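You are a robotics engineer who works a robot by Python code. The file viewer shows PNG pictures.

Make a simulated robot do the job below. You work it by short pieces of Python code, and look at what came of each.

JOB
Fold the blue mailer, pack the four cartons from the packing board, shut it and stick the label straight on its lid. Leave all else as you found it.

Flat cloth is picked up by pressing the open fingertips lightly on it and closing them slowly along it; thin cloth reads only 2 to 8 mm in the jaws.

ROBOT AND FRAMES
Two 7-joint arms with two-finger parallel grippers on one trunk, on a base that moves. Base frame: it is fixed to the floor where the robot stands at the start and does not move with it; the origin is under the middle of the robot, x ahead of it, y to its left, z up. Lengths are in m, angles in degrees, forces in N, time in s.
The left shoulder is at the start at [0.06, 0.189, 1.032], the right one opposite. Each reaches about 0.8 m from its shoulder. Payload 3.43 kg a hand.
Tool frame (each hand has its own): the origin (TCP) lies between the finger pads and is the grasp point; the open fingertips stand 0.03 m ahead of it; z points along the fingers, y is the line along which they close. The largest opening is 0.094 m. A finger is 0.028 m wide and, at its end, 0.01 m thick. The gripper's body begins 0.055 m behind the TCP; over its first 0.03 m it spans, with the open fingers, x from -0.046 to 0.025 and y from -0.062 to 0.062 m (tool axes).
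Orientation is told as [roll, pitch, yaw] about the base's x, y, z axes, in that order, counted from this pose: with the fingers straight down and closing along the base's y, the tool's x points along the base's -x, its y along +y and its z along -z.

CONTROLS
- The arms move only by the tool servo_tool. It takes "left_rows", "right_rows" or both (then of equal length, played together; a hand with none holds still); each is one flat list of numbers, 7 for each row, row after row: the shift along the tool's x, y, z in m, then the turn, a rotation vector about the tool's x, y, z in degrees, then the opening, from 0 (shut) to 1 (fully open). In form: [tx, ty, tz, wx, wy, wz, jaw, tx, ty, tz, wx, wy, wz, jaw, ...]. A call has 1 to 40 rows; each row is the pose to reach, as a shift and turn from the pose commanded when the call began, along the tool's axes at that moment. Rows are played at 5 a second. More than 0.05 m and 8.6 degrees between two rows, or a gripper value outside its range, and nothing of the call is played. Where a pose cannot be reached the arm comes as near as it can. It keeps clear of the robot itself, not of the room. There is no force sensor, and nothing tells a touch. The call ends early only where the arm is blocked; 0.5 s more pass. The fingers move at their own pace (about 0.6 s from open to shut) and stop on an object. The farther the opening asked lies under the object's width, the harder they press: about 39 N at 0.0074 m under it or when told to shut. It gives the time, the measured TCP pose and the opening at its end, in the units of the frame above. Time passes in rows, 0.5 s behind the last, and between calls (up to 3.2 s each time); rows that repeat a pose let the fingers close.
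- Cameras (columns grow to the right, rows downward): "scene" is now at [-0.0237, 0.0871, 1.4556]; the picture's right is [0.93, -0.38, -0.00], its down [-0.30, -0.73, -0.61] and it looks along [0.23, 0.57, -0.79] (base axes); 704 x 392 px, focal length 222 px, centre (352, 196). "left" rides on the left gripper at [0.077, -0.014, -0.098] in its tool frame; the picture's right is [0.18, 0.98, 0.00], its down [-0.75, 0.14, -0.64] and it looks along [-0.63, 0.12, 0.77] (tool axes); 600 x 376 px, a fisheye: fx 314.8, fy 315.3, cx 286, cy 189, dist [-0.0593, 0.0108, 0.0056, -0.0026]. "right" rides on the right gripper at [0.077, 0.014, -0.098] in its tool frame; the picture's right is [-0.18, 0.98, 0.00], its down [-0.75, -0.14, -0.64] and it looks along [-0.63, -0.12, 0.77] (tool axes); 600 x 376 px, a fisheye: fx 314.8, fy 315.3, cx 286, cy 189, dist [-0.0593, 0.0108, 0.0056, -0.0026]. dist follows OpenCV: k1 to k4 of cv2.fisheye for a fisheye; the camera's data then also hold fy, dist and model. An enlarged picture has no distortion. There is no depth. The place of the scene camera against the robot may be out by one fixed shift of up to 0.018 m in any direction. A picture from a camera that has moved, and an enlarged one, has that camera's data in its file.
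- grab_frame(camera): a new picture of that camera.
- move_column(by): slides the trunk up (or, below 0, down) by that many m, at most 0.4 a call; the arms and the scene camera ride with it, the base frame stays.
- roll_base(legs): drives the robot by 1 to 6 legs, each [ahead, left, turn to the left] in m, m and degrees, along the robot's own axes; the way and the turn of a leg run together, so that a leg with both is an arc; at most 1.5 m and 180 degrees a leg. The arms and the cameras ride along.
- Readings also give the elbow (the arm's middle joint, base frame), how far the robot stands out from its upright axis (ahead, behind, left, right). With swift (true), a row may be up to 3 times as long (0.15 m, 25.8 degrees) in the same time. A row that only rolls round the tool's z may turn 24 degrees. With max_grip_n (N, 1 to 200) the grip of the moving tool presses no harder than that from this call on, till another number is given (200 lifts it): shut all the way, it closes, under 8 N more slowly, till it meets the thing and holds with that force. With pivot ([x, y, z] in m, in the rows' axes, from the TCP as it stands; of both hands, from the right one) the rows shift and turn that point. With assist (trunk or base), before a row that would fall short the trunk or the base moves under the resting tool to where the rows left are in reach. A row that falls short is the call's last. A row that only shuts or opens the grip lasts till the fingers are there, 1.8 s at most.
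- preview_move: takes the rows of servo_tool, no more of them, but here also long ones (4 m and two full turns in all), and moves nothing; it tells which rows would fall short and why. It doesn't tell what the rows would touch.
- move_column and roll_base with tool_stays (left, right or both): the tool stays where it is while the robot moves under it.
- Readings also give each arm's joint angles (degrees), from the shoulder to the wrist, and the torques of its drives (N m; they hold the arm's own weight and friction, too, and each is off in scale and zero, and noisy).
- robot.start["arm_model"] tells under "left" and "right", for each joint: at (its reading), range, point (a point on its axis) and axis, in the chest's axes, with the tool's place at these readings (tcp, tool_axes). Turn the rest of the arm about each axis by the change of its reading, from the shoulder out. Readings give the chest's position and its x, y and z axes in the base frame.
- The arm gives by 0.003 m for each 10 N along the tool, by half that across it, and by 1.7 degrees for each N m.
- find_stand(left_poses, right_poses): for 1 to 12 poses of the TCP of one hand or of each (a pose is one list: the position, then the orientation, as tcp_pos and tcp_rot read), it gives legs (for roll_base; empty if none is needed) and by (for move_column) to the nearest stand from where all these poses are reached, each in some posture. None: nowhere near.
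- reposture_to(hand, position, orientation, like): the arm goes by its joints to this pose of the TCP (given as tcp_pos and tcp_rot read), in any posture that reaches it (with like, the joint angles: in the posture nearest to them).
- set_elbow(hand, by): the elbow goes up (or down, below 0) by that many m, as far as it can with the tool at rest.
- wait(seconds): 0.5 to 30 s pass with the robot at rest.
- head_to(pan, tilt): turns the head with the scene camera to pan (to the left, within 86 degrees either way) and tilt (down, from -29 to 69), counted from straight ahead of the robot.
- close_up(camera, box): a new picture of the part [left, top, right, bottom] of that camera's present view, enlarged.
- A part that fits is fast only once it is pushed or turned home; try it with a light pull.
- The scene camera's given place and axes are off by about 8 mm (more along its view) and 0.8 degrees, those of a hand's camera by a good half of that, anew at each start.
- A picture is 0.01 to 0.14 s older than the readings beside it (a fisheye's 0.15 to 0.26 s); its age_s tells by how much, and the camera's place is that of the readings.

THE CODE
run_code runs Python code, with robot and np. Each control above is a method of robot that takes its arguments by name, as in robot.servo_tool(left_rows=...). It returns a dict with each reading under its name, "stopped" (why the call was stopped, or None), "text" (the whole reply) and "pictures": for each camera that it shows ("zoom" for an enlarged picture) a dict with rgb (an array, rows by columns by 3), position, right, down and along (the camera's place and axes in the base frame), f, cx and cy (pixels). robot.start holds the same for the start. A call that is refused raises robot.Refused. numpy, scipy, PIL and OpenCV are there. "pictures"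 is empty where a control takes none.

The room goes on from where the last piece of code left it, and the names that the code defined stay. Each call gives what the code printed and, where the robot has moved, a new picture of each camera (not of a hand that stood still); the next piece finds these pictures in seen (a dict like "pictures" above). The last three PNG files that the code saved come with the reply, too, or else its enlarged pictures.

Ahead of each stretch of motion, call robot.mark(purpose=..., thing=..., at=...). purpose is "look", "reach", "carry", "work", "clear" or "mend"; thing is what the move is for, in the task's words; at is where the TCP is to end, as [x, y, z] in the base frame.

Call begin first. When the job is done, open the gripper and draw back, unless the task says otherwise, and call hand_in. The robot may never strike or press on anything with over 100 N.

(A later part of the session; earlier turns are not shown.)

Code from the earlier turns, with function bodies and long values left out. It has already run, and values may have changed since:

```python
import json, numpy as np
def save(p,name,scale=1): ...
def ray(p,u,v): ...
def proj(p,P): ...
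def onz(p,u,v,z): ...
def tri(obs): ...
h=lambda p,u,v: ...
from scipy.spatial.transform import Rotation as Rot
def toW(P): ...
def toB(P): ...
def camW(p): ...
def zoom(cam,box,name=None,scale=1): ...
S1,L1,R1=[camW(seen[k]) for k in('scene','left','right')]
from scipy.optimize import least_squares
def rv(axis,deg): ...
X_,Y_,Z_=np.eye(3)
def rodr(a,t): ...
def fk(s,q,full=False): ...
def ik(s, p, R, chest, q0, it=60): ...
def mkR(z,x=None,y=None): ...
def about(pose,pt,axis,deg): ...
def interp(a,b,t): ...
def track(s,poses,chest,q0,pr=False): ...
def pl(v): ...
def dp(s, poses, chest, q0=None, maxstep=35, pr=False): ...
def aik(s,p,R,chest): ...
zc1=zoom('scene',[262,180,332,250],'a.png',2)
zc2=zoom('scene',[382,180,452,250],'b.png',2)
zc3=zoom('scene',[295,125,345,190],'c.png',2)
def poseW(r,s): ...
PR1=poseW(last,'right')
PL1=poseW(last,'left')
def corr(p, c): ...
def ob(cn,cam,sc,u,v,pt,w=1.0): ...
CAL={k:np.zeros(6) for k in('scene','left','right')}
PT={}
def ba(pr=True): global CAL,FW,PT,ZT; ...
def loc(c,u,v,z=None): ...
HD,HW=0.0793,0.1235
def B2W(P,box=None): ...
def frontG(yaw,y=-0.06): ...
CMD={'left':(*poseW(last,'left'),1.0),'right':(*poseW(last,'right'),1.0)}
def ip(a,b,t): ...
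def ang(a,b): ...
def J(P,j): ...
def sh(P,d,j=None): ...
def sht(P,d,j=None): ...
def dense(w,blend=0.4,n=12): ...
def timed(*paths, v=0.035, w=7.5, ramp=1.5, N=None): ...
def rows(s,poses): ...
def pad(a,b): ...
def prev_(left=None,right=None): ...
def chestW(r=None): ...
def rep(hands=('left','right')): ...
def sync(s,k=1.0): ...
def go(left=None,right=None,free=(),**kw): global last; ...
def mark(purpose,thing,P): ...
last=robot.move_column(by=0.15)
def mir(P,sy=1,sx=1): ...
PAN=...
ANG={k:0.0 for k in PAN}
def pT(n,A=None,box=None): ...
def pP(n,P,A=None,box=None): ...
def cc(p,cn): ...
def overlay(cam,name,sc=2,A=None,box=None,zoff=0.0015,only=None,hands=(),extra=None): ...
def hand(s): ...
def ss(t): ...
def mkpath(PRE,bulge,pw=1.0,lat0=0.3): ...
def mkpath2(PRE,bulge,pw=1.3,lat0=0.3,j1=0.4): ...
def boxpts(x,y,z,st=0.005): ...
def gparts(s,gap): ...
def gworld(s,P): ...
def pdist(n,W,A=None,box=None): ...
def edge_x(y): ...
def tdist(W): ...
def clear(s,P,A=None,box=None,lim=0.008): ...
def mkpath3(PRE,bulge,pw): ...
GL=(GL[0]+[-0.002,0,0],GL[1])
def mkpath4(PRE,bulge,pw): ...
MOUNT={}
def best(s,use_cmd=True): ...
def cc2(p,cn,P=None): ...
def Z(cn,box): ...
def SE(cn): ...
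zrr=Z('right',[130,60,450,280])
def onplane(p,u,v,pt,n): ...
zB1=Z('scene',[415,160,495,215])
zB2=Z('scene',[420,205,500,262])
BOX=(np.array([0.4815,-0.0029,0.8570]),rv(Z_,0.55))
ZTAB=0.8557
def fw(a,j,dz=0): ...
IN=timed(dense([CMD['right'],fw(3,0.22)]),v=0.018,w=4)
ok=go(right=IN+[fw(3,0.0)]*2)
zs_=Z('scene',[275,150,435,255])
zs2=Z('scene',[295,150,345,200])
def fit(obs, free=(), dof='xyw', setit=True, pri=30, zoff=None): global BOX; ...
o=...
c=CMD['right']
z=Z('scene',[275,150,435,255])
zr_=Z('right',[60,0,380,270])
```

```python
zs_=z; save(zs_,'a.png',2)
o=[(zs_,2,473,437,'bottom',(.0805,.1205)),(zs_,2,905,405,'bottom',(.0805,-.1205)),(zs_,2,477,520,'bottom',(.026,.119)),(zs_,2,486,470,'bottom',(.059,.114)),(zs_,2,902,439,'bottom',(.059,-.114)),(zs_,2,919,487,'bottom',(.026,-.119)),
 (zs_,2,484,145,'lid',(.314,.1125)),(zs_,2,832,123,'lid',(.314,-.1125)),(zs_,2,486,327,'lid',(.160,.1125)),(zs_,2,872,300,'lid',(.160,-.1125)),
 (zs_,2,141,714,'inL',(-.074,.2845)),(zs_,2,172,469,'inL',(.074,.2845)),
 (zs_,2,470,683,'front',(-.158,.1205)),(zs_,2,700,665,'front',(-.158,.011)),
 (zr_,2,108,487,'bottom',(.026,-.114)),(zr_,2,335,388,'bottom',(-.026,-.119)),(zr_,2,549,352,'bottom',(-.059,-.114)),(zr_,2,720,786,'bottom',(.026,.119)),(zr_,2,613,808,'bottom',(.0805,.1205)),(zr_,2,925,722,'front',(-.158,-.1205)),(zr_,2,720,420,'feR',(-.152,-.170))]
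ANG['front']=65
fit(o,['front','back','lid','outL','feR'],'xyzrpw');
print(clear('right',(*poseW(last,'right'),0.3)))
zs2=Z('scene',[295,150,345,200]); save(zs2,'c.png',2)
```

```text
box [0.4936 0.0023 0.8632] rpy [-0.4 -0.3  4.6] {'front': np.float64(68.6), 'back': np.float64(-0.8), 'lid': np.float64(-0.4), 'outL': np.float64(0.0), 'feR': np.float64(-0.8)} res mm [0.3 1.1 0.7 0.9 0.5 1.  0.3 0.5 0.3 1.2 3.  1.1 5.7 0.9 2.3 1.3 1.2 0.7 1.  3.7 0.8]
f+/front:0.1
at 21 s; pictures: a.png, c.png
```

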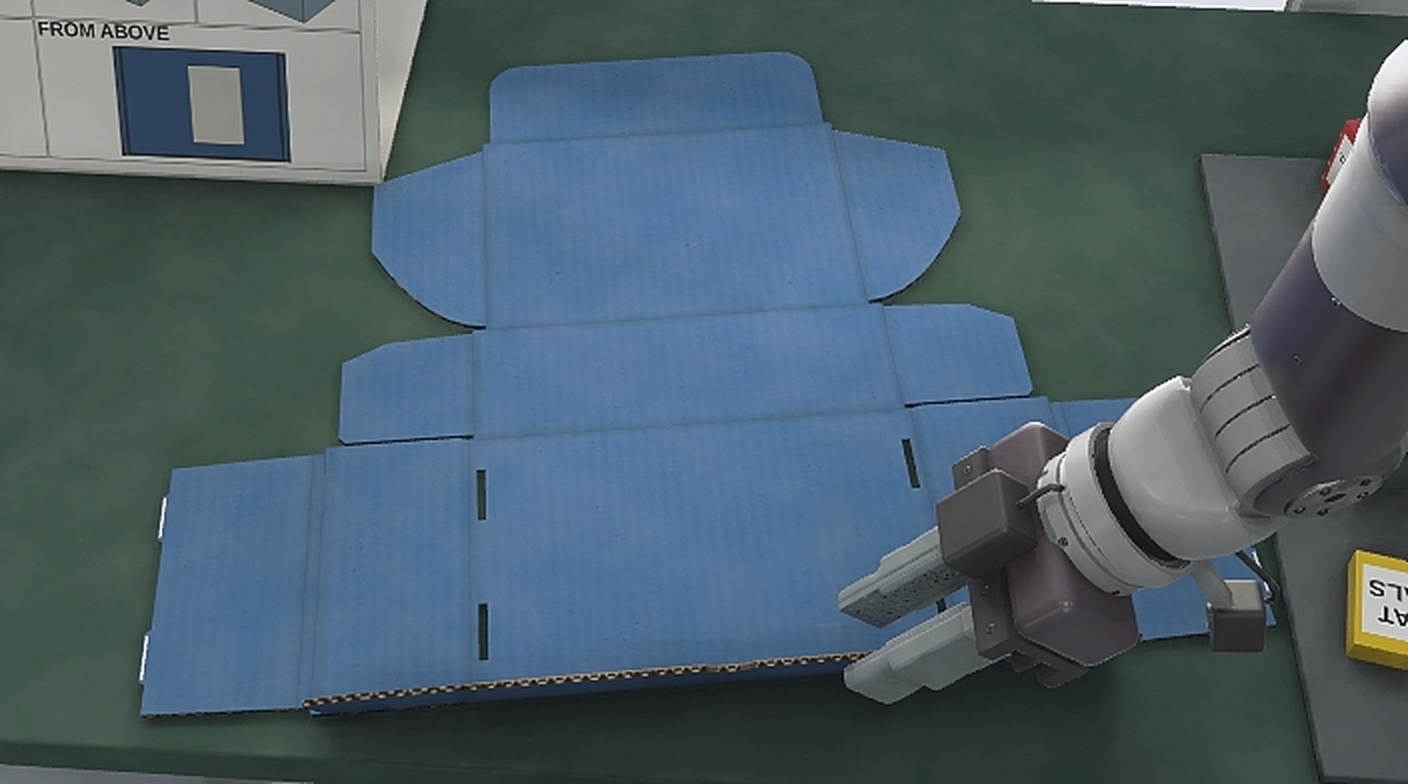

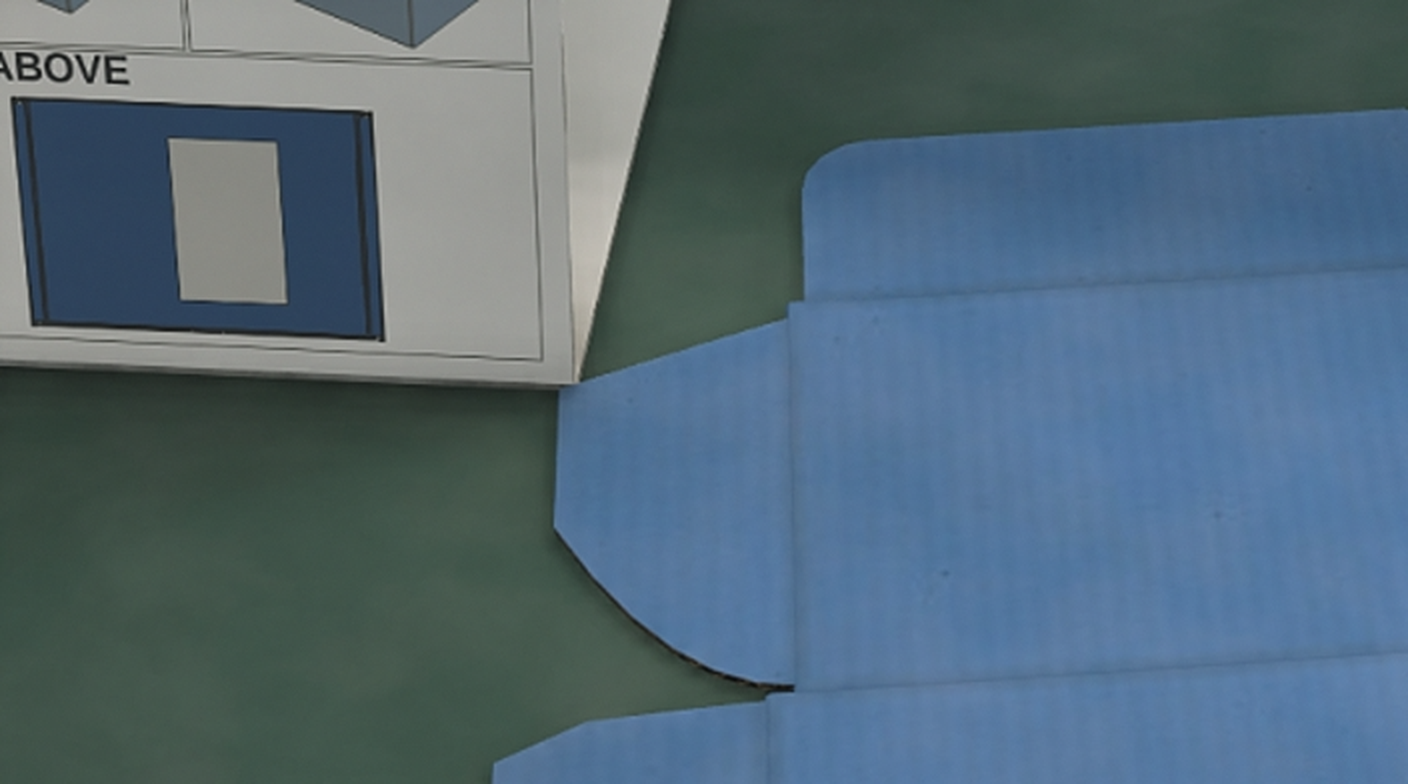

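```python
fit(o[:12]+o[13:],['front'],'xyw') if False else None
BOX=(np.array([BOX[0][0],BOX[0][1],0.857]),rv(Z_,4.6)); 
for k in ANG: ANG[k]=0.0
ANG['front']=68
fit(o[:12]+o[13:],['front'],'xyw')
def wallG(lean,y,d):
    dd=rv(Z_,lean)@X_
    return (np.array([-0.158+d,y,0]),mkR(dd,x=rv(Z_,lean)@-Y_))
GL=wallG(30,-0.072,0.015)
def fw(a,j,dz=0,box=None): return sh(J(B2W(about(GL,[-HD,0,0],Y_,a),box),j),[0,0,dz])
P=timed(dense([CMD['right'],fw(64,0.42)]),v=0.012,w=6)
print([clear('right',x,lim=0.004) for x in P])
prev_(right=P+[fw(a,0) for a in range(70,146,5)])
for a in (130,140,145,150):
    A=dict(ANG,front=a); print(a,clear('right',fw(a,0.07),A,lim=0.02))
```

```text
box [0.497  0.0036 0.857 ] rpy [0.  0.  4.5] {'front': np.float64(67.4)} res mm [0.8 3.1 1.  1.1 2.9 2.4 0.8 0.8 0.2 3.5 1.8 0.9 0.8 4.9 5.  4.8 5.9 6.5 3.  5.6]
['f+/front:3.0', '', '', '', '', '', '']
preview: every row is in reach
130 f+/front:1.8 f-/table:16.3 f-/bottom:13.5 f-/front:1.8 body/front:18.2
140 f+/front:1.8 f-/table:10.9 f-/bottom:8.1 f-/front:1.8 body/front:18.2
145 f+/bottom:18.8 f+/front:1.8 f-/table:8.0 f-/bottom:5.2 f-/front:1.8 body/table:15.1 body/bottom:12.3 body/front:18.2 body/outR:12.4
150 f+/table:19.5 f+/bottom:16.7 f+/front:1.8 f-/table:5.2 f-/bottom:2.4 f-/front:1.8 body/table:5.4 body/bottom:2.6 body/front:18.2 body/outR:2.9
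at 21 s; pictures: scene
```

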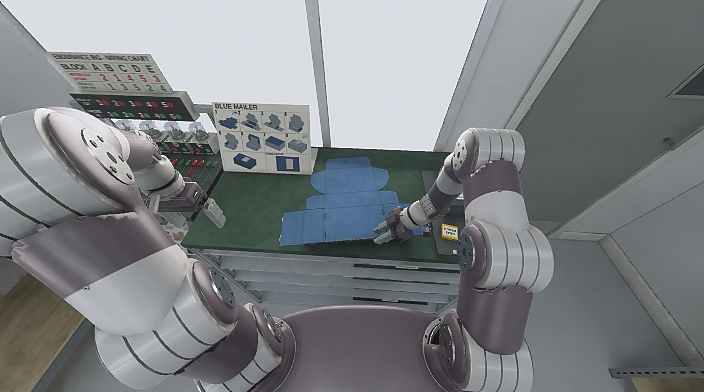

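```python
print(tri([(zs_,381/2,184/2),(zr_,357/2,884/2)]))
print(tri([(zs_,473/2,437/2),(zr_,613/2,808/2)]))
print(tri([(zs_,486/2,327/2),(zr_,457/2,832/2)]))
print(tri([(zs_,910/2,488/2),(zr_,108/2,487/2)]))
print(tri([(zs_,919/2,487/2),(zr_,76/2,469/2)]))
print(zr_['position'],camW(seen['right'])['position'] if 'right' in seen else None, zs_['position'], S1['position'])
print([onz(zr_,u/2,v/2,ZTAB) for u,v in((1199,75),(1100,450),(1047,655))],[edge_x(onz(zr_,u/2,v/2,ZTAB)[1]) for u,v in((1199,75),(1100,450),(1047,655))])
for zz in(0.8583,0.863):
  print([onz(zr_,u/2,v/2,zz)[:2] for u,v in((108,487),(76,469),(335,388),(361,409),(549,352),(527,328))])
```

```text
(array([0.758 , 0.2012, 0.865 ]), [0.00035756143440149985, 0.0003575614344016671])
(array([0.5633, 0.1287, 0.8647]), [0.0004649696973202268, 0.00046496969732032954])
(array([0.641 , 0.1275, 0.8651]), [0.001000985824850989, 0.0010009858248508688])
(array([ 0.5281, -0.108 ,  0.865 ]), [0.0010246838082521035, 0.0010246838082519968])
(array([ 0.5284, -0.1127,  0.865 ]), [0.0013532794741928317, 0.001353279474192711])
[ 0.3909 -0.2096  0.9614] [ 0.3897 -0.2101  0.9664] [0.0289 0.0143 1.6024] [0.0366 0.002  1.4592]
[array([ 0.3529, -0.1236,  0.8557]), array([ 0.3578, -0.0529,  0.8557]), array([0.365 , 0.0548, 0.8557])] [np.float64(0.3530361802226909), np.float64(0.35907631881827323), np.float64(0.36828121363500665)]
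[array([ 0.536 , -0.1011]), array([ 0.5358, -0.1061]), array([ 0.4833, -0.1102]), array([ 0.4831, -0.1054]), array([ 0.4486, -0.1081]), array([ 0.4491, -0.1129])]
[array([ 0.5294, -0.106 ]), array([ 0.5292, -0.1108]), array([ 0.4791, -0.1148]), array([ 0.4789, -0.1101]), array([ 0.4459, -0.1127]), array([ 0.4465, -0.1173])]
at 21 s; pictures: none, as the robot has not moved
```

```python
RAW={s:(P[1].T@(c['position']-P[0]),P[1].T@np.stack([c['right'],c['down'],c['along']],1)) for s,c,P in(('right',R1,PR1),('left',L1,PL1))}
def rawcam(p,s,P):
    q={k:v for k,v in p.items() if k!='rgb'}; q['position']=P[0]+P[1]@RAW[s][0]; q['right'],q['down'],q['along']=(P[1]@RAW[s][1]).T; return q
def uncorr(p,c):
    q={k:v for k,v in p.items() if k!='rgb'}; B=np.stack([p['right'],p['down'],p['along']],1); A=B@Rot.from_rotvec(np.radians(c[3:])).as_matrix().T
    q['right'],q['down'],q['along']=A.T; q['position']=p['position']-A@c[:3]; return q
CAL0={k:v.copy() for k,v in CAL.items()}
us=uncorr(zs_,CAL0['scene']); ur=uncorr(zr_,CAL0['right']); ue=uncorr(zrr,CAL0['right'])
for n,a,b in(('p_n1',(473,437),(613,808)),('p_n2',(486,327),(457,832)),('p_n3',(910,488),(108,487)),('p_n4',(919,487),(76,469)),('card',(381,184),(357,884)),('p_n5',(486,520),(720,786))):
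    ob('scene',us,2,*a,n); ob('right',ur,2,*b,n)
ob('right',ue,2,527,375,'p_FWR'); ob('right',ue,2,622,510,'p_FWL',0.5)
ob('scene',zc3,2,549,289,'card')
ba()
print({k:PT[k] for k in('card','bl','bc','p_FL','p_FR','p_BL','p_BR','p_FWL','p_FWR','p_SLf','p_SRf')})
```

```text
res left p_FL [ 0.0011 -0.0015  0.0023]
{'scene': array([-0.0134,  0.01  , -0.0004, -0.9145,  0.039 ,  0.1829]), 'left': array([-0.0005,  0.0015,  0.0078,  0.7255,  0.0804, -0.0501]), 'right': array([-0.004 , -0.0044, -0.0012, -0.1204,  0.1839,  0.3008])} zt 0.8625617180396021 +- 0.0007939546238849939 [0.0137 0.0292]
{'card': array([0.7591, 0.2002, 0.8635]), 'bl': array([ 0.3643, -0.291 ,  0.86  ]), 'bc': array([ 0.3491, -0.4989,  0.8641]), 'p_FL': array([0.3981, 0.1172, 0.8621]), 'p_FR': array([ 0.4   , -0.1244,  0.8624]), 'p_BL': array([0.56  , 0.1185, 0.8624]), 'p_BR': array([ 0.5619, -0.1228,  0.8625]), 'p_FWL': array([0.3216, 0.1158, 0.8626]), 'p_FWR': array([ 0.3231, -0.1246,  0.8624]), 'p_SLf': array([0.4041, 0.2798, 0.8624]), 'p_SRf': array([ 0.409 , -0.2874,  0.8623])}
at 21 s; pictures: none, as the robot has not moved
```

```python
KS=0.994
PAN={n:(p,None if pt is None else list(np.array(pt)*KS),ax,[(x*KS,y*KS) for x,y in poly]) for n,(p,pt,ax,poly) in PAN.items()}
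HD*=KS; HW*=KS; ZTAB=0.860; ZB=0.8613
for s in('left','right'):
    q=corr(dict(position=RAW[s][0],right=RAW[s][1][:,0],down=RAW[s][1][:,1],along=RAW[s][1][:,2]),CAL[s]); MOUNT[s]=(q['position'],np.stack([q['right'],q['down'],q['along']],1))
_fit=fit
def fit(obs,*a,**k): return _fit([(c,s,u,v,n,(P[0]*KS,P[1]*KS)+tuple(P[2:])) for c,s,u,v,n,P in obs],*a,**k)
def recal(p,cn):
    q=corr(uncorr(p,CAL0[cn]),CAL[cn]); q['rgb']=p['rgb']; return q
zs_,zr_,zB1,zB2=recal(zs_,'scene'),recal(zr_,'right'),recal(zB1,'scene'),recal(zB2,'scene')
o=[((zs_ if x[0]['f']==zs_['f'] else zr_),)+x[1:] for x in o]
BOX=(np.array([BOX[0][0],BOX[0][1],ZB]),BOX[1])
fit(o[:12]+o[13:],['front'],'xyw')
E=[onz(cc(zc1,'scene'),0,522/2,ZTAB),onz(cc(zc1,'scene'),330,278,ZTAB),onz(cc(zc2,'scene'),395,324,ZTAB),onz(cc(zc2,'scene'),695,337.5,ZTAB)]; E=np.array(E); pe=np.polyfit(E[:,1],E[:,0],1); print(pe)
def edge_x(y): return pe[1]-0.002+pe[0]*y
GL=wallG(30,-0.072,0.016)
P=timed(dense([CMD['right'],fw(63,0.42)]),v=0.012,w=6)
print([clear('right',x,lim=0.004) for x in P])
mark('reach','front wall of the blue mailer',P[-1])
go(right=P,free=['right'])
zs_=Z('scene',[275,150,435,255]); overlay(zs_,'a.png',hands=[hand('right')])
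zr_=Z('right',[60,0,380,270]); overlay(zr_,'b.png',only=['front','feR','bottom'],hands=[hand('right')])
```

```text
box [0.4947 0.0025 0.8613] rpy [0.  0.  4.7] {'front': np.float64(67.4)} res mm [0.5 1.6 0.3 1.  2.  0.8 1.4 1.1 0.6 2.8 0.5 1.  1.5 0.9 1.3 1.1 0.7 1.1 0.6 1.9]
[0.0682 0.3632]
['f+/front:1.8', '', '', '', '', '', '']
t 23.3 rows 7 chest [ 0.0006  0.0012  1.1831 -0.1   ]
right at [ 0.3942 -0.0788  0.9175] err mm [ 0.8 -0.7 -0.1] deg [-0.  -0.   0.1] gap 0.0398 q [-0.3, 23.6, 47.6, 108.4, -56.7, -39.3, -45.2] tq [0.05, -9.56, -5.0, -0.65, -0.13, -0.81, -0.01]
at 23 s; pictures: scene, right, a.png, b.png
```

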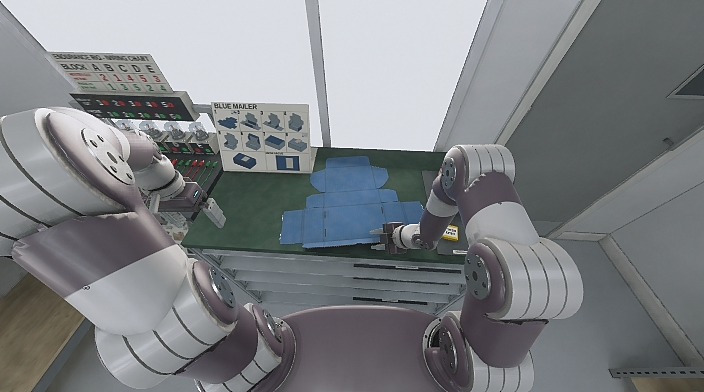

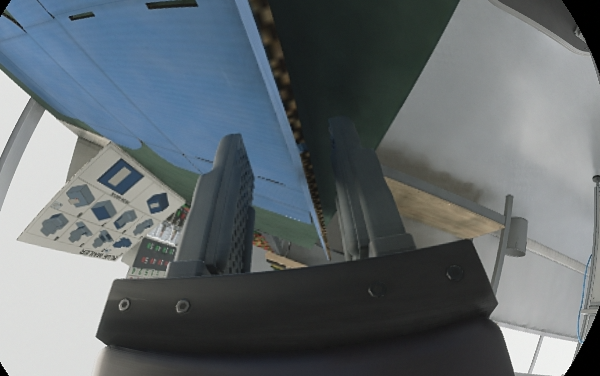

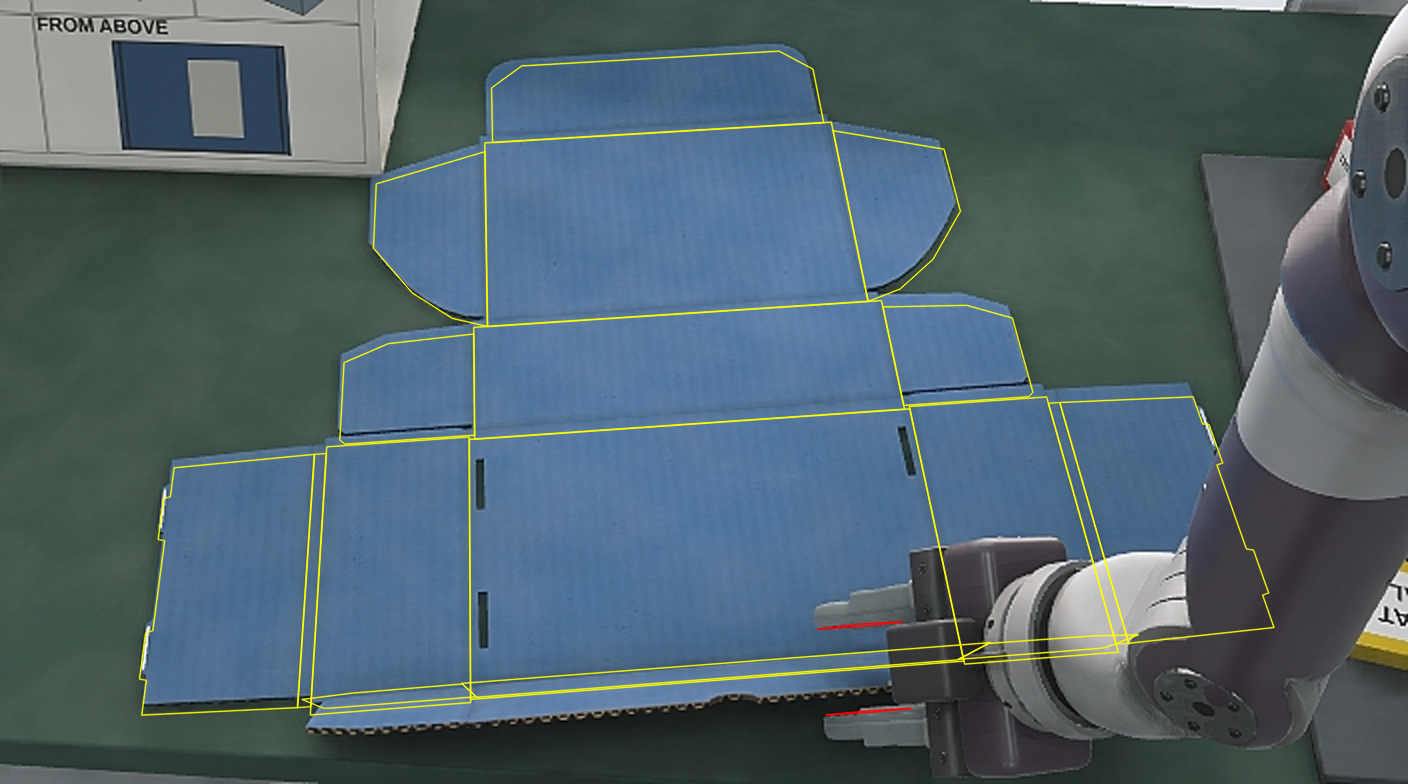

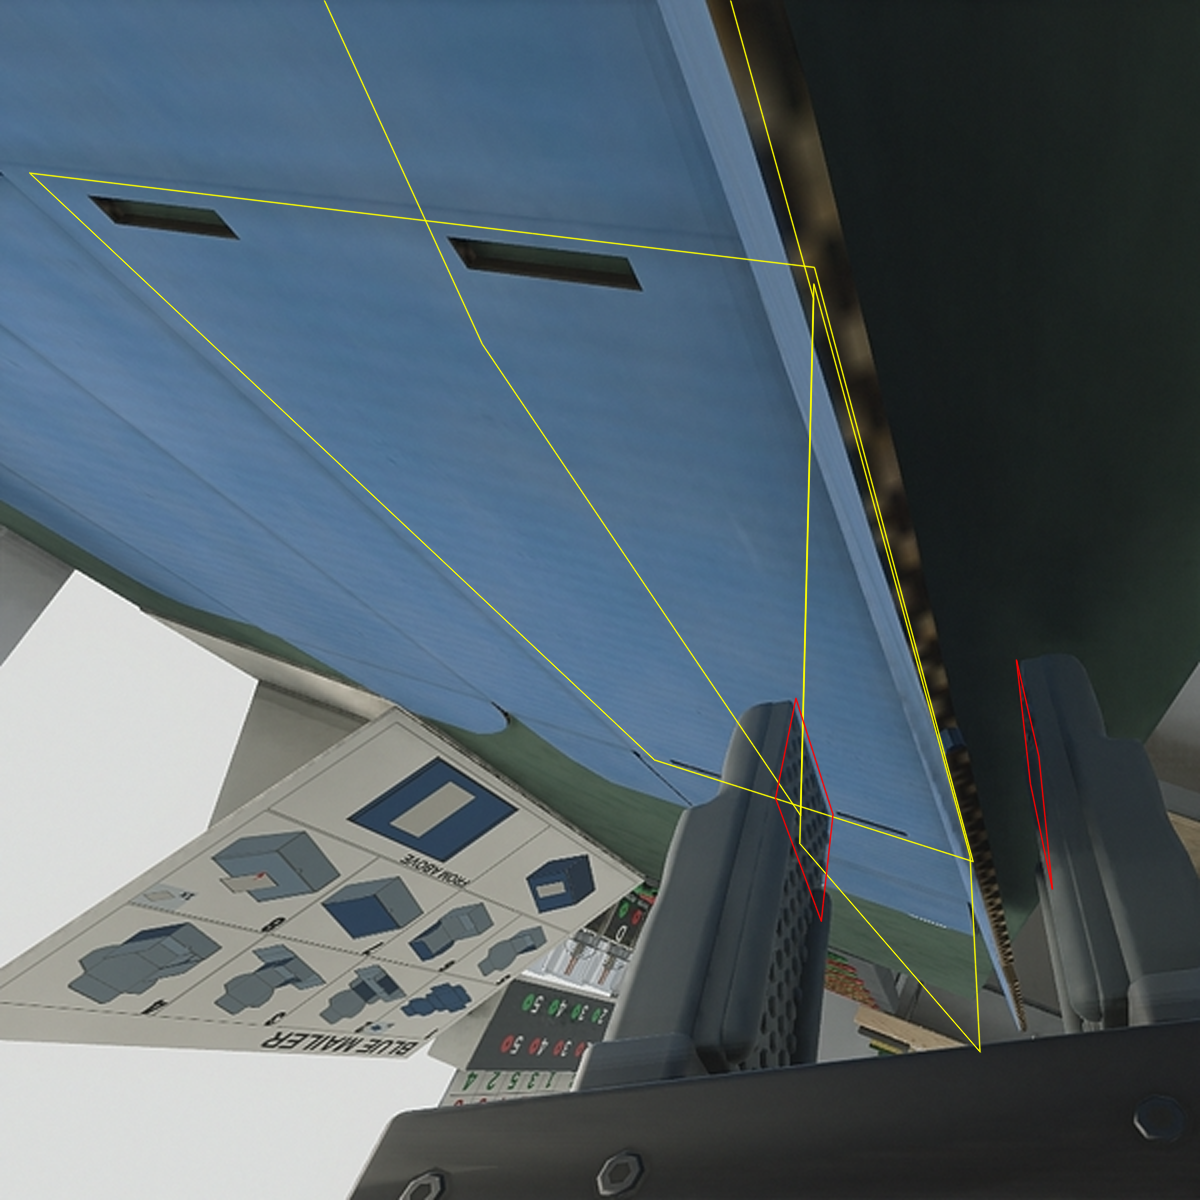

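```python
save(zs_,'a.png',2)
o=[(zs_,2,473,427,'bottom',(.0805,.1205)),(zs_,2,902,393,'bottom',(.0805,-.1205)),(zs_,2,476,509,'bottom',(.026,.119)),(zs_,2,485,459,'bottom',(.059,.114)),(zs_,2,898,427,'bottom',(.059,-.114)),(zs_,2,916,475,'bottom',(.026,-.119)),
 (zs_,2,484,318,'lid',(.160,.1125)),(zs_,2,867,289,'lid',(.160,-.1125)),
 (zs_,2,144,704,'inL',(-.074,.2845)),(zs_,2,173,459,'inL',(.074,.2845)),(zs_,2,1189,383,'inR',(.074,-.2845)),
 (zs_,2,755,697,'front',(-.158,-.011)),(zs_,2,710,701,'front',(-.158,.011)),(zs_,2,305,728,'feL',(-.140,.195)),
 (zr_,2,240,239,'bottom',(.026,-.114)),(zr_,2,446,237,'bottom',(-.026,-.119)),(zr_,2,644,291,'bottom',(-.059,-.114)),(zr_,2,88,195,'bottom',(.059,-.119)),(zr_,2,634,751,'bottom',(.0805,.1205)),(zr_,2,942,732,'front',(-.158,-.1205))]
ANG['front']=50
fit(o,['front'],'xyw')
print(clear('right',(*poseW(last,'right'),0.0398/0.094),lim=0.01))
r=robot.grab_frame(camera='right'); save(r['pictures']['right'],'b.png',2)
z=Z('right',[280,130,380,270]); save(z,'c.png',2)
```

```text
box [0.503  0.0023 0.8613] rpy [0.  0.  5.2] {'front': np.float64(50.0)} res mm [0.8 0.8 1.6 1.4 1.2 0.8 1.3 1.6 1.  1.3 1.2 1.5 0.2 1.5 1.3 1.3 1.2 1.1 1.  2.5]
f+/front:8.1
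at 23 s; pictures: a.png, b.png, c.png
```

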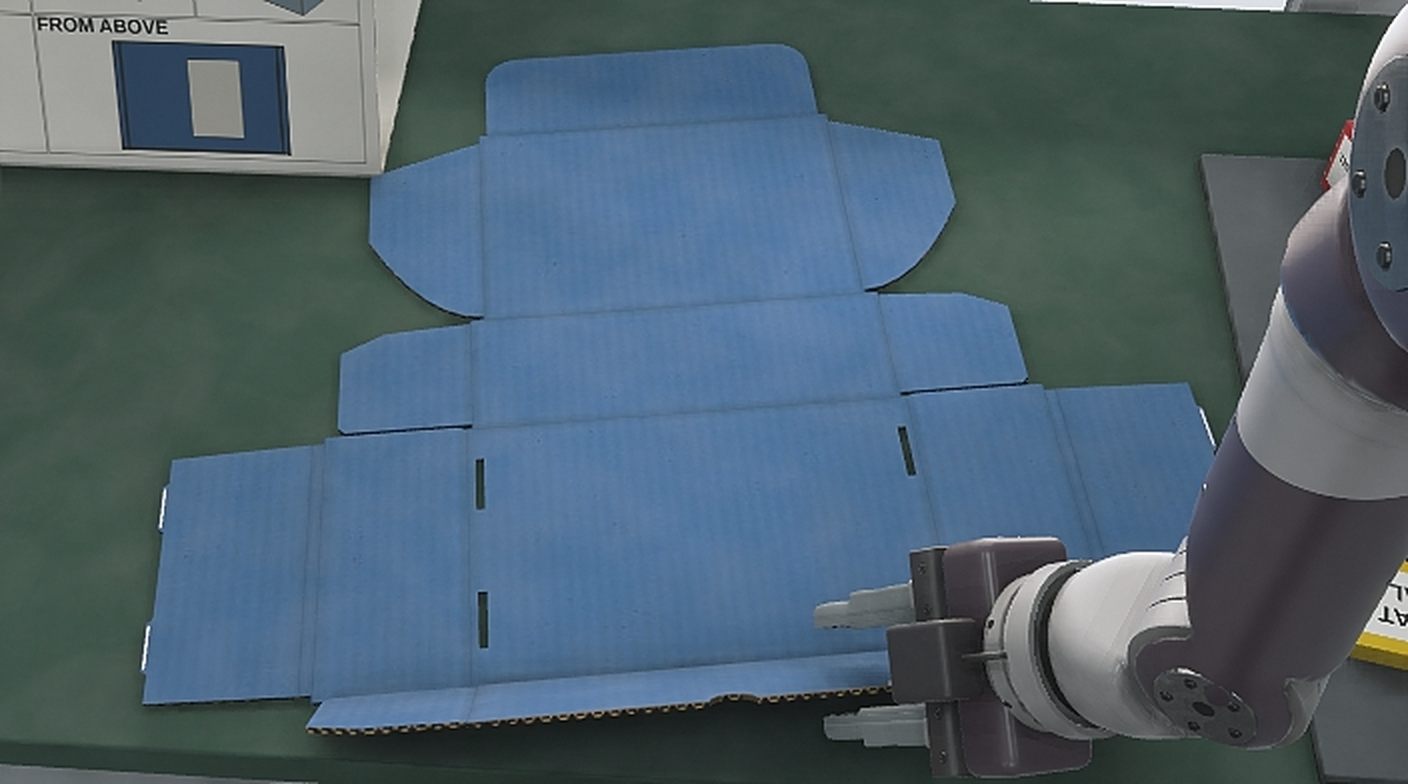

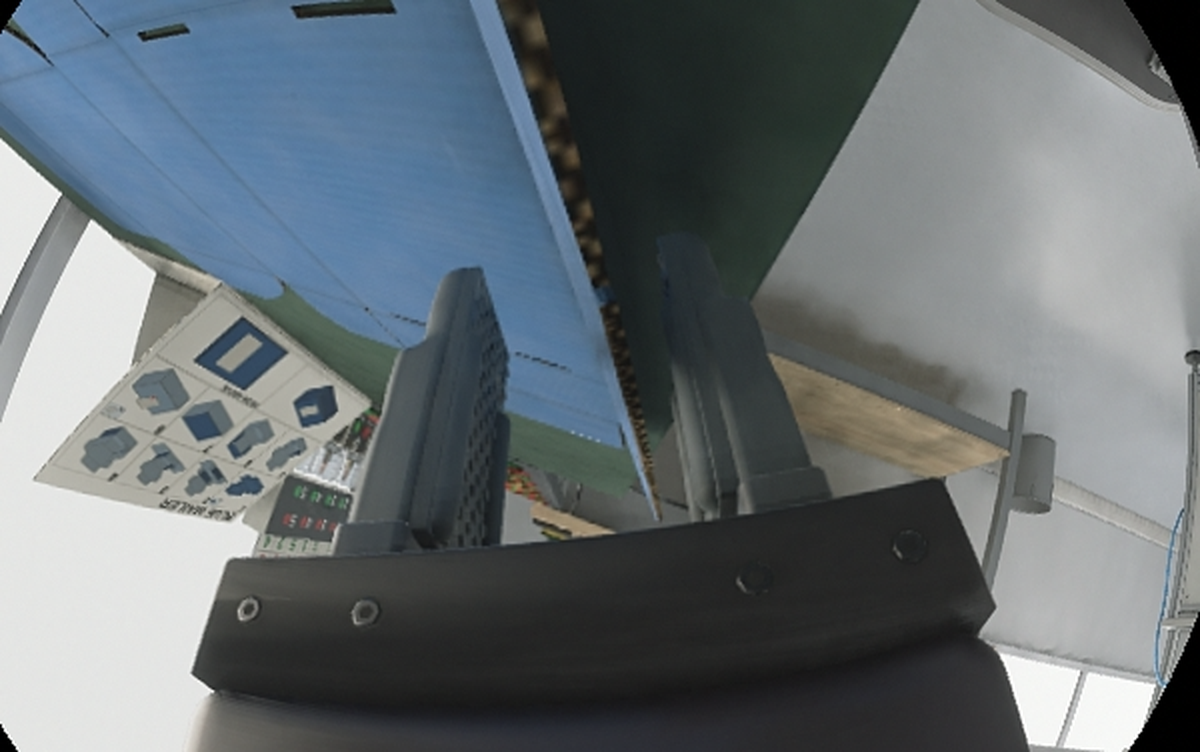

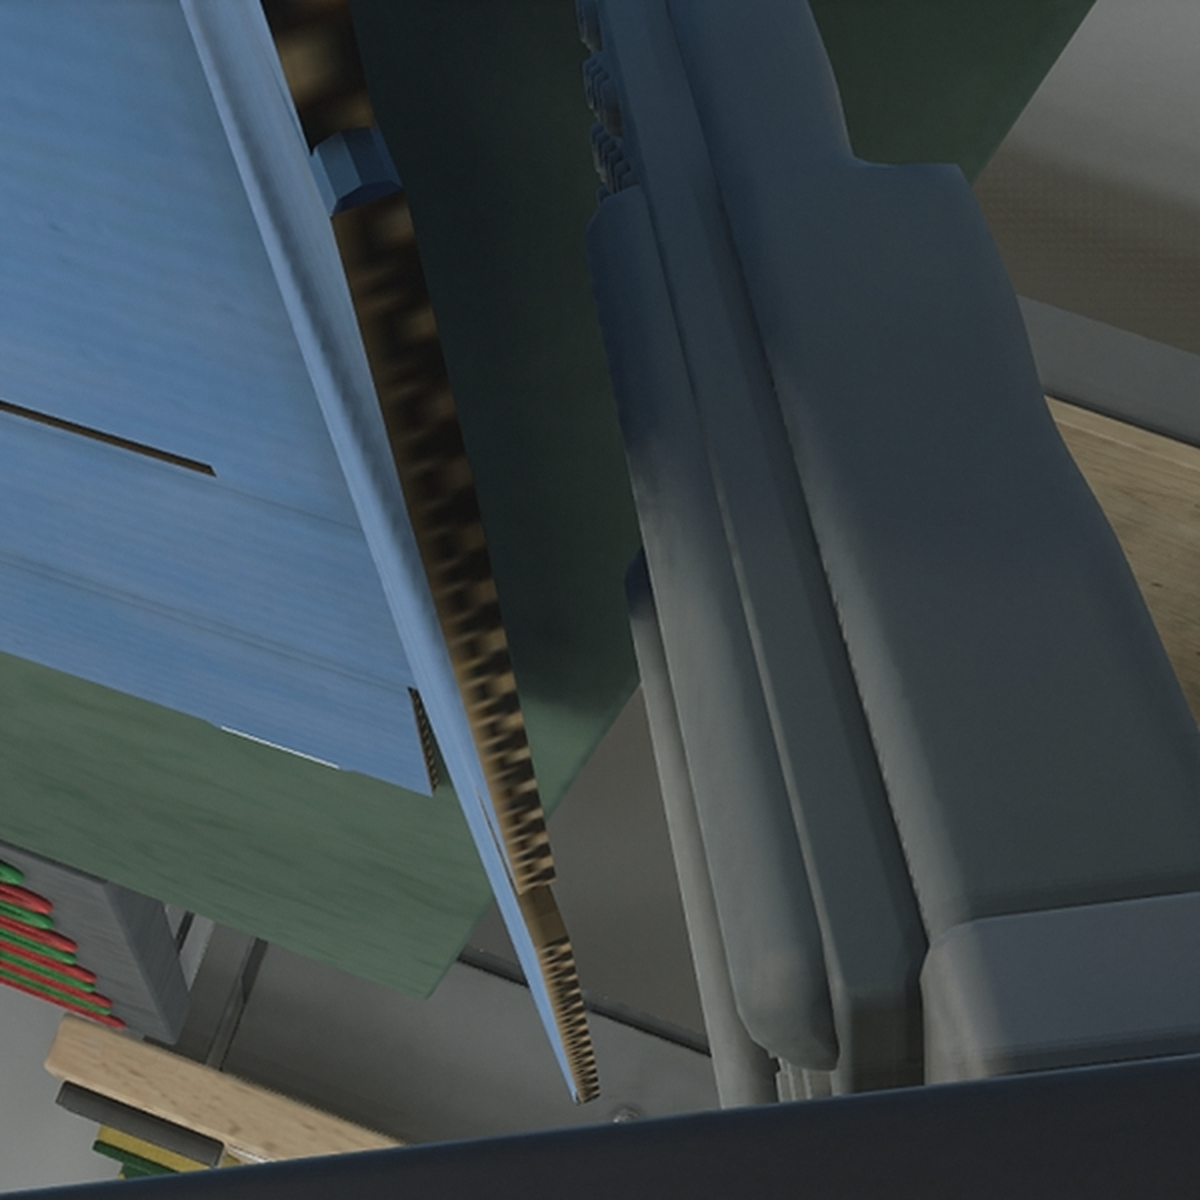

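```python
GL=wallG(30,-0.072,0.015)
BOX0=BOX; BOX1=(np.array([0.467,0.025,ZB]),np.eye(3))
A0=timed(dense([CMD['right'],fw(51,0.25)]),v=0.012,w=6)
print([clear('right',x,lim=0.004) for x in A0])
path=[]
for t in np.linspace(0,1,41):
    b=interp(BOX0,BOX1,ss(t/0.7)); path.append(fw(51+92*t**1.3,0,0.0015*min(1,t*4),b))
F1=timed(path,v=0.02,w=7); F2=timed([fw(a,0,0.001,BOX1) for a in np.linspace(143,86,20)],w=7.5)
r=prev_(right=A0+F1+F2)
if 'every row' in r['text']:
    go(right=A0+[fw(51,0)]*2)
    if last['right_finger_gap']>0.004:
        mark('work','front wall of the blue mailer',F1[-1])
        go(right=F1+[F1[-1]]*2)
        BOX=BOX1; ANG['front']=143
zs_=Z('scene',[265,160,425,265]); overlay(zs_,'a.png',hands=[hand('right')])
```

```text
['', '', '', '']
preview: every row is in reach
t 25.2 rows 6 chest [ 0.0004  0.001   1.1853 -0.1   ]
right at [ 0.3918 -0.0807  0.9118] err mm [ 1.  -0.4  0.6] deg [-0.1  0.1 -0.1] gap 0.0071 q [1.2, 23.6, 56.5, 106.6, -44.8, -52.1, -64.7] tq [0.1, -9.46, -4.52, -0.23, -0.11, -0.99, -0.05]
t 28.7 rows 17 chest [ 0.0006  0.0013  1.1853 -0.1   ]
right at [ 0.4385 -0.0473  0.9028] err mm [-0.9 -0.3  1.4] deg [-0.3 -0.6  0.5] gap 0.0073 q [-4.3, 85.3, -7.8, 62.7, -147.1, -90.5, 93.4] tq [0.18, -13.65, -5.36, -1.75, 0.09, -0.61, 0.17]
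at 29 s; pictures: scene, right, a.png
```

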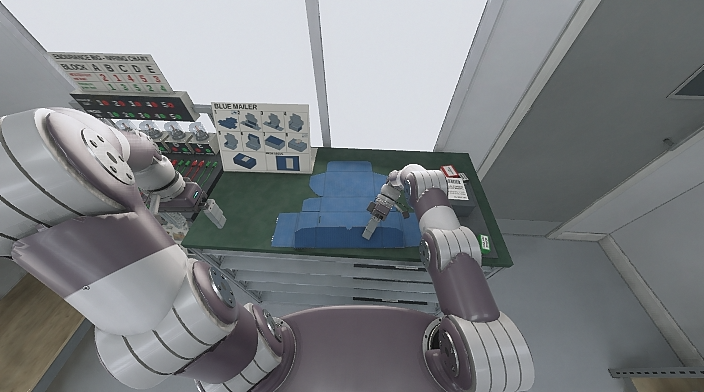

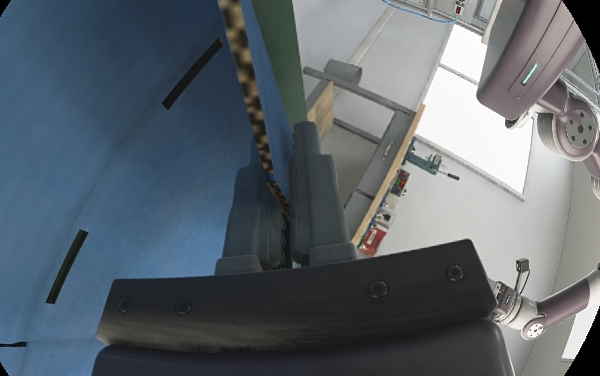

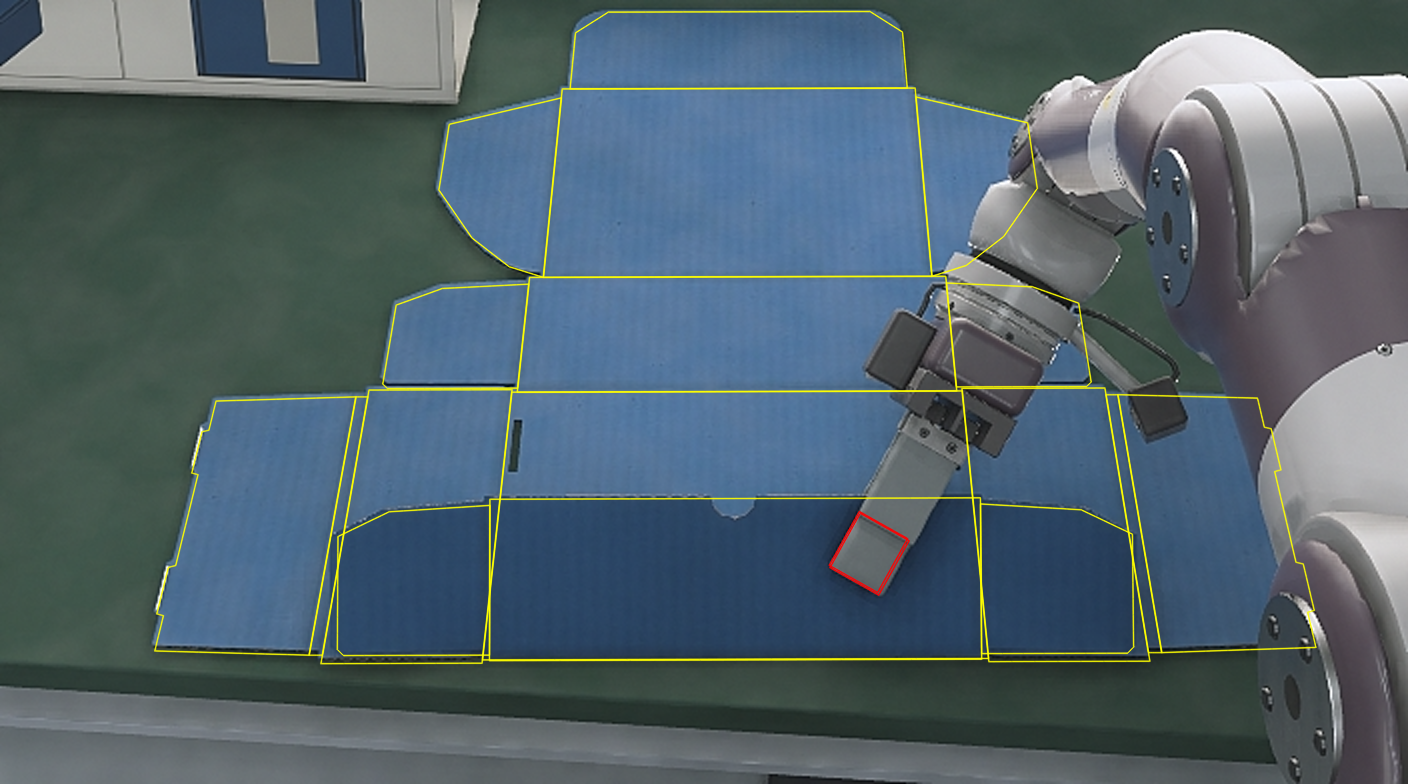

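```python
F2=timed([fw(a,0,0.001) for a in np.linspace(143,82,20)],w=7.5)
go(right=F2+[sh(F2[-1],[0,0,0],0.45)]*2)
ANG['front']=82
zs_=Z('scene',[265,160,425,265]); overlay(zs_,'a.png',hands=[hand('right')])
zr_=Z('right',[60,0,380,270]); overlay(zr_,'b.png',only=['front','feR','bottom'],hands=[hand('right')])
```

```text
t 32.5 rows 12 chest [ 0.0006  0.0013  1.1853 -0.1   ]
right at [ 0.3787 -0.0466  0.9275] err mm [-0.5  0.4  1.6] deg [-0.1  0.4 -0.1] gap 0.042 q [-7.5, 31.7, 27.9, 115.3, -77.7, -29.4, -5.5] tq [0.2, -10.97, -4.73, -0.61, -0.05, -0.72, -0.03]
at 32 s; pictures: scene, right, a.png, b.png
```

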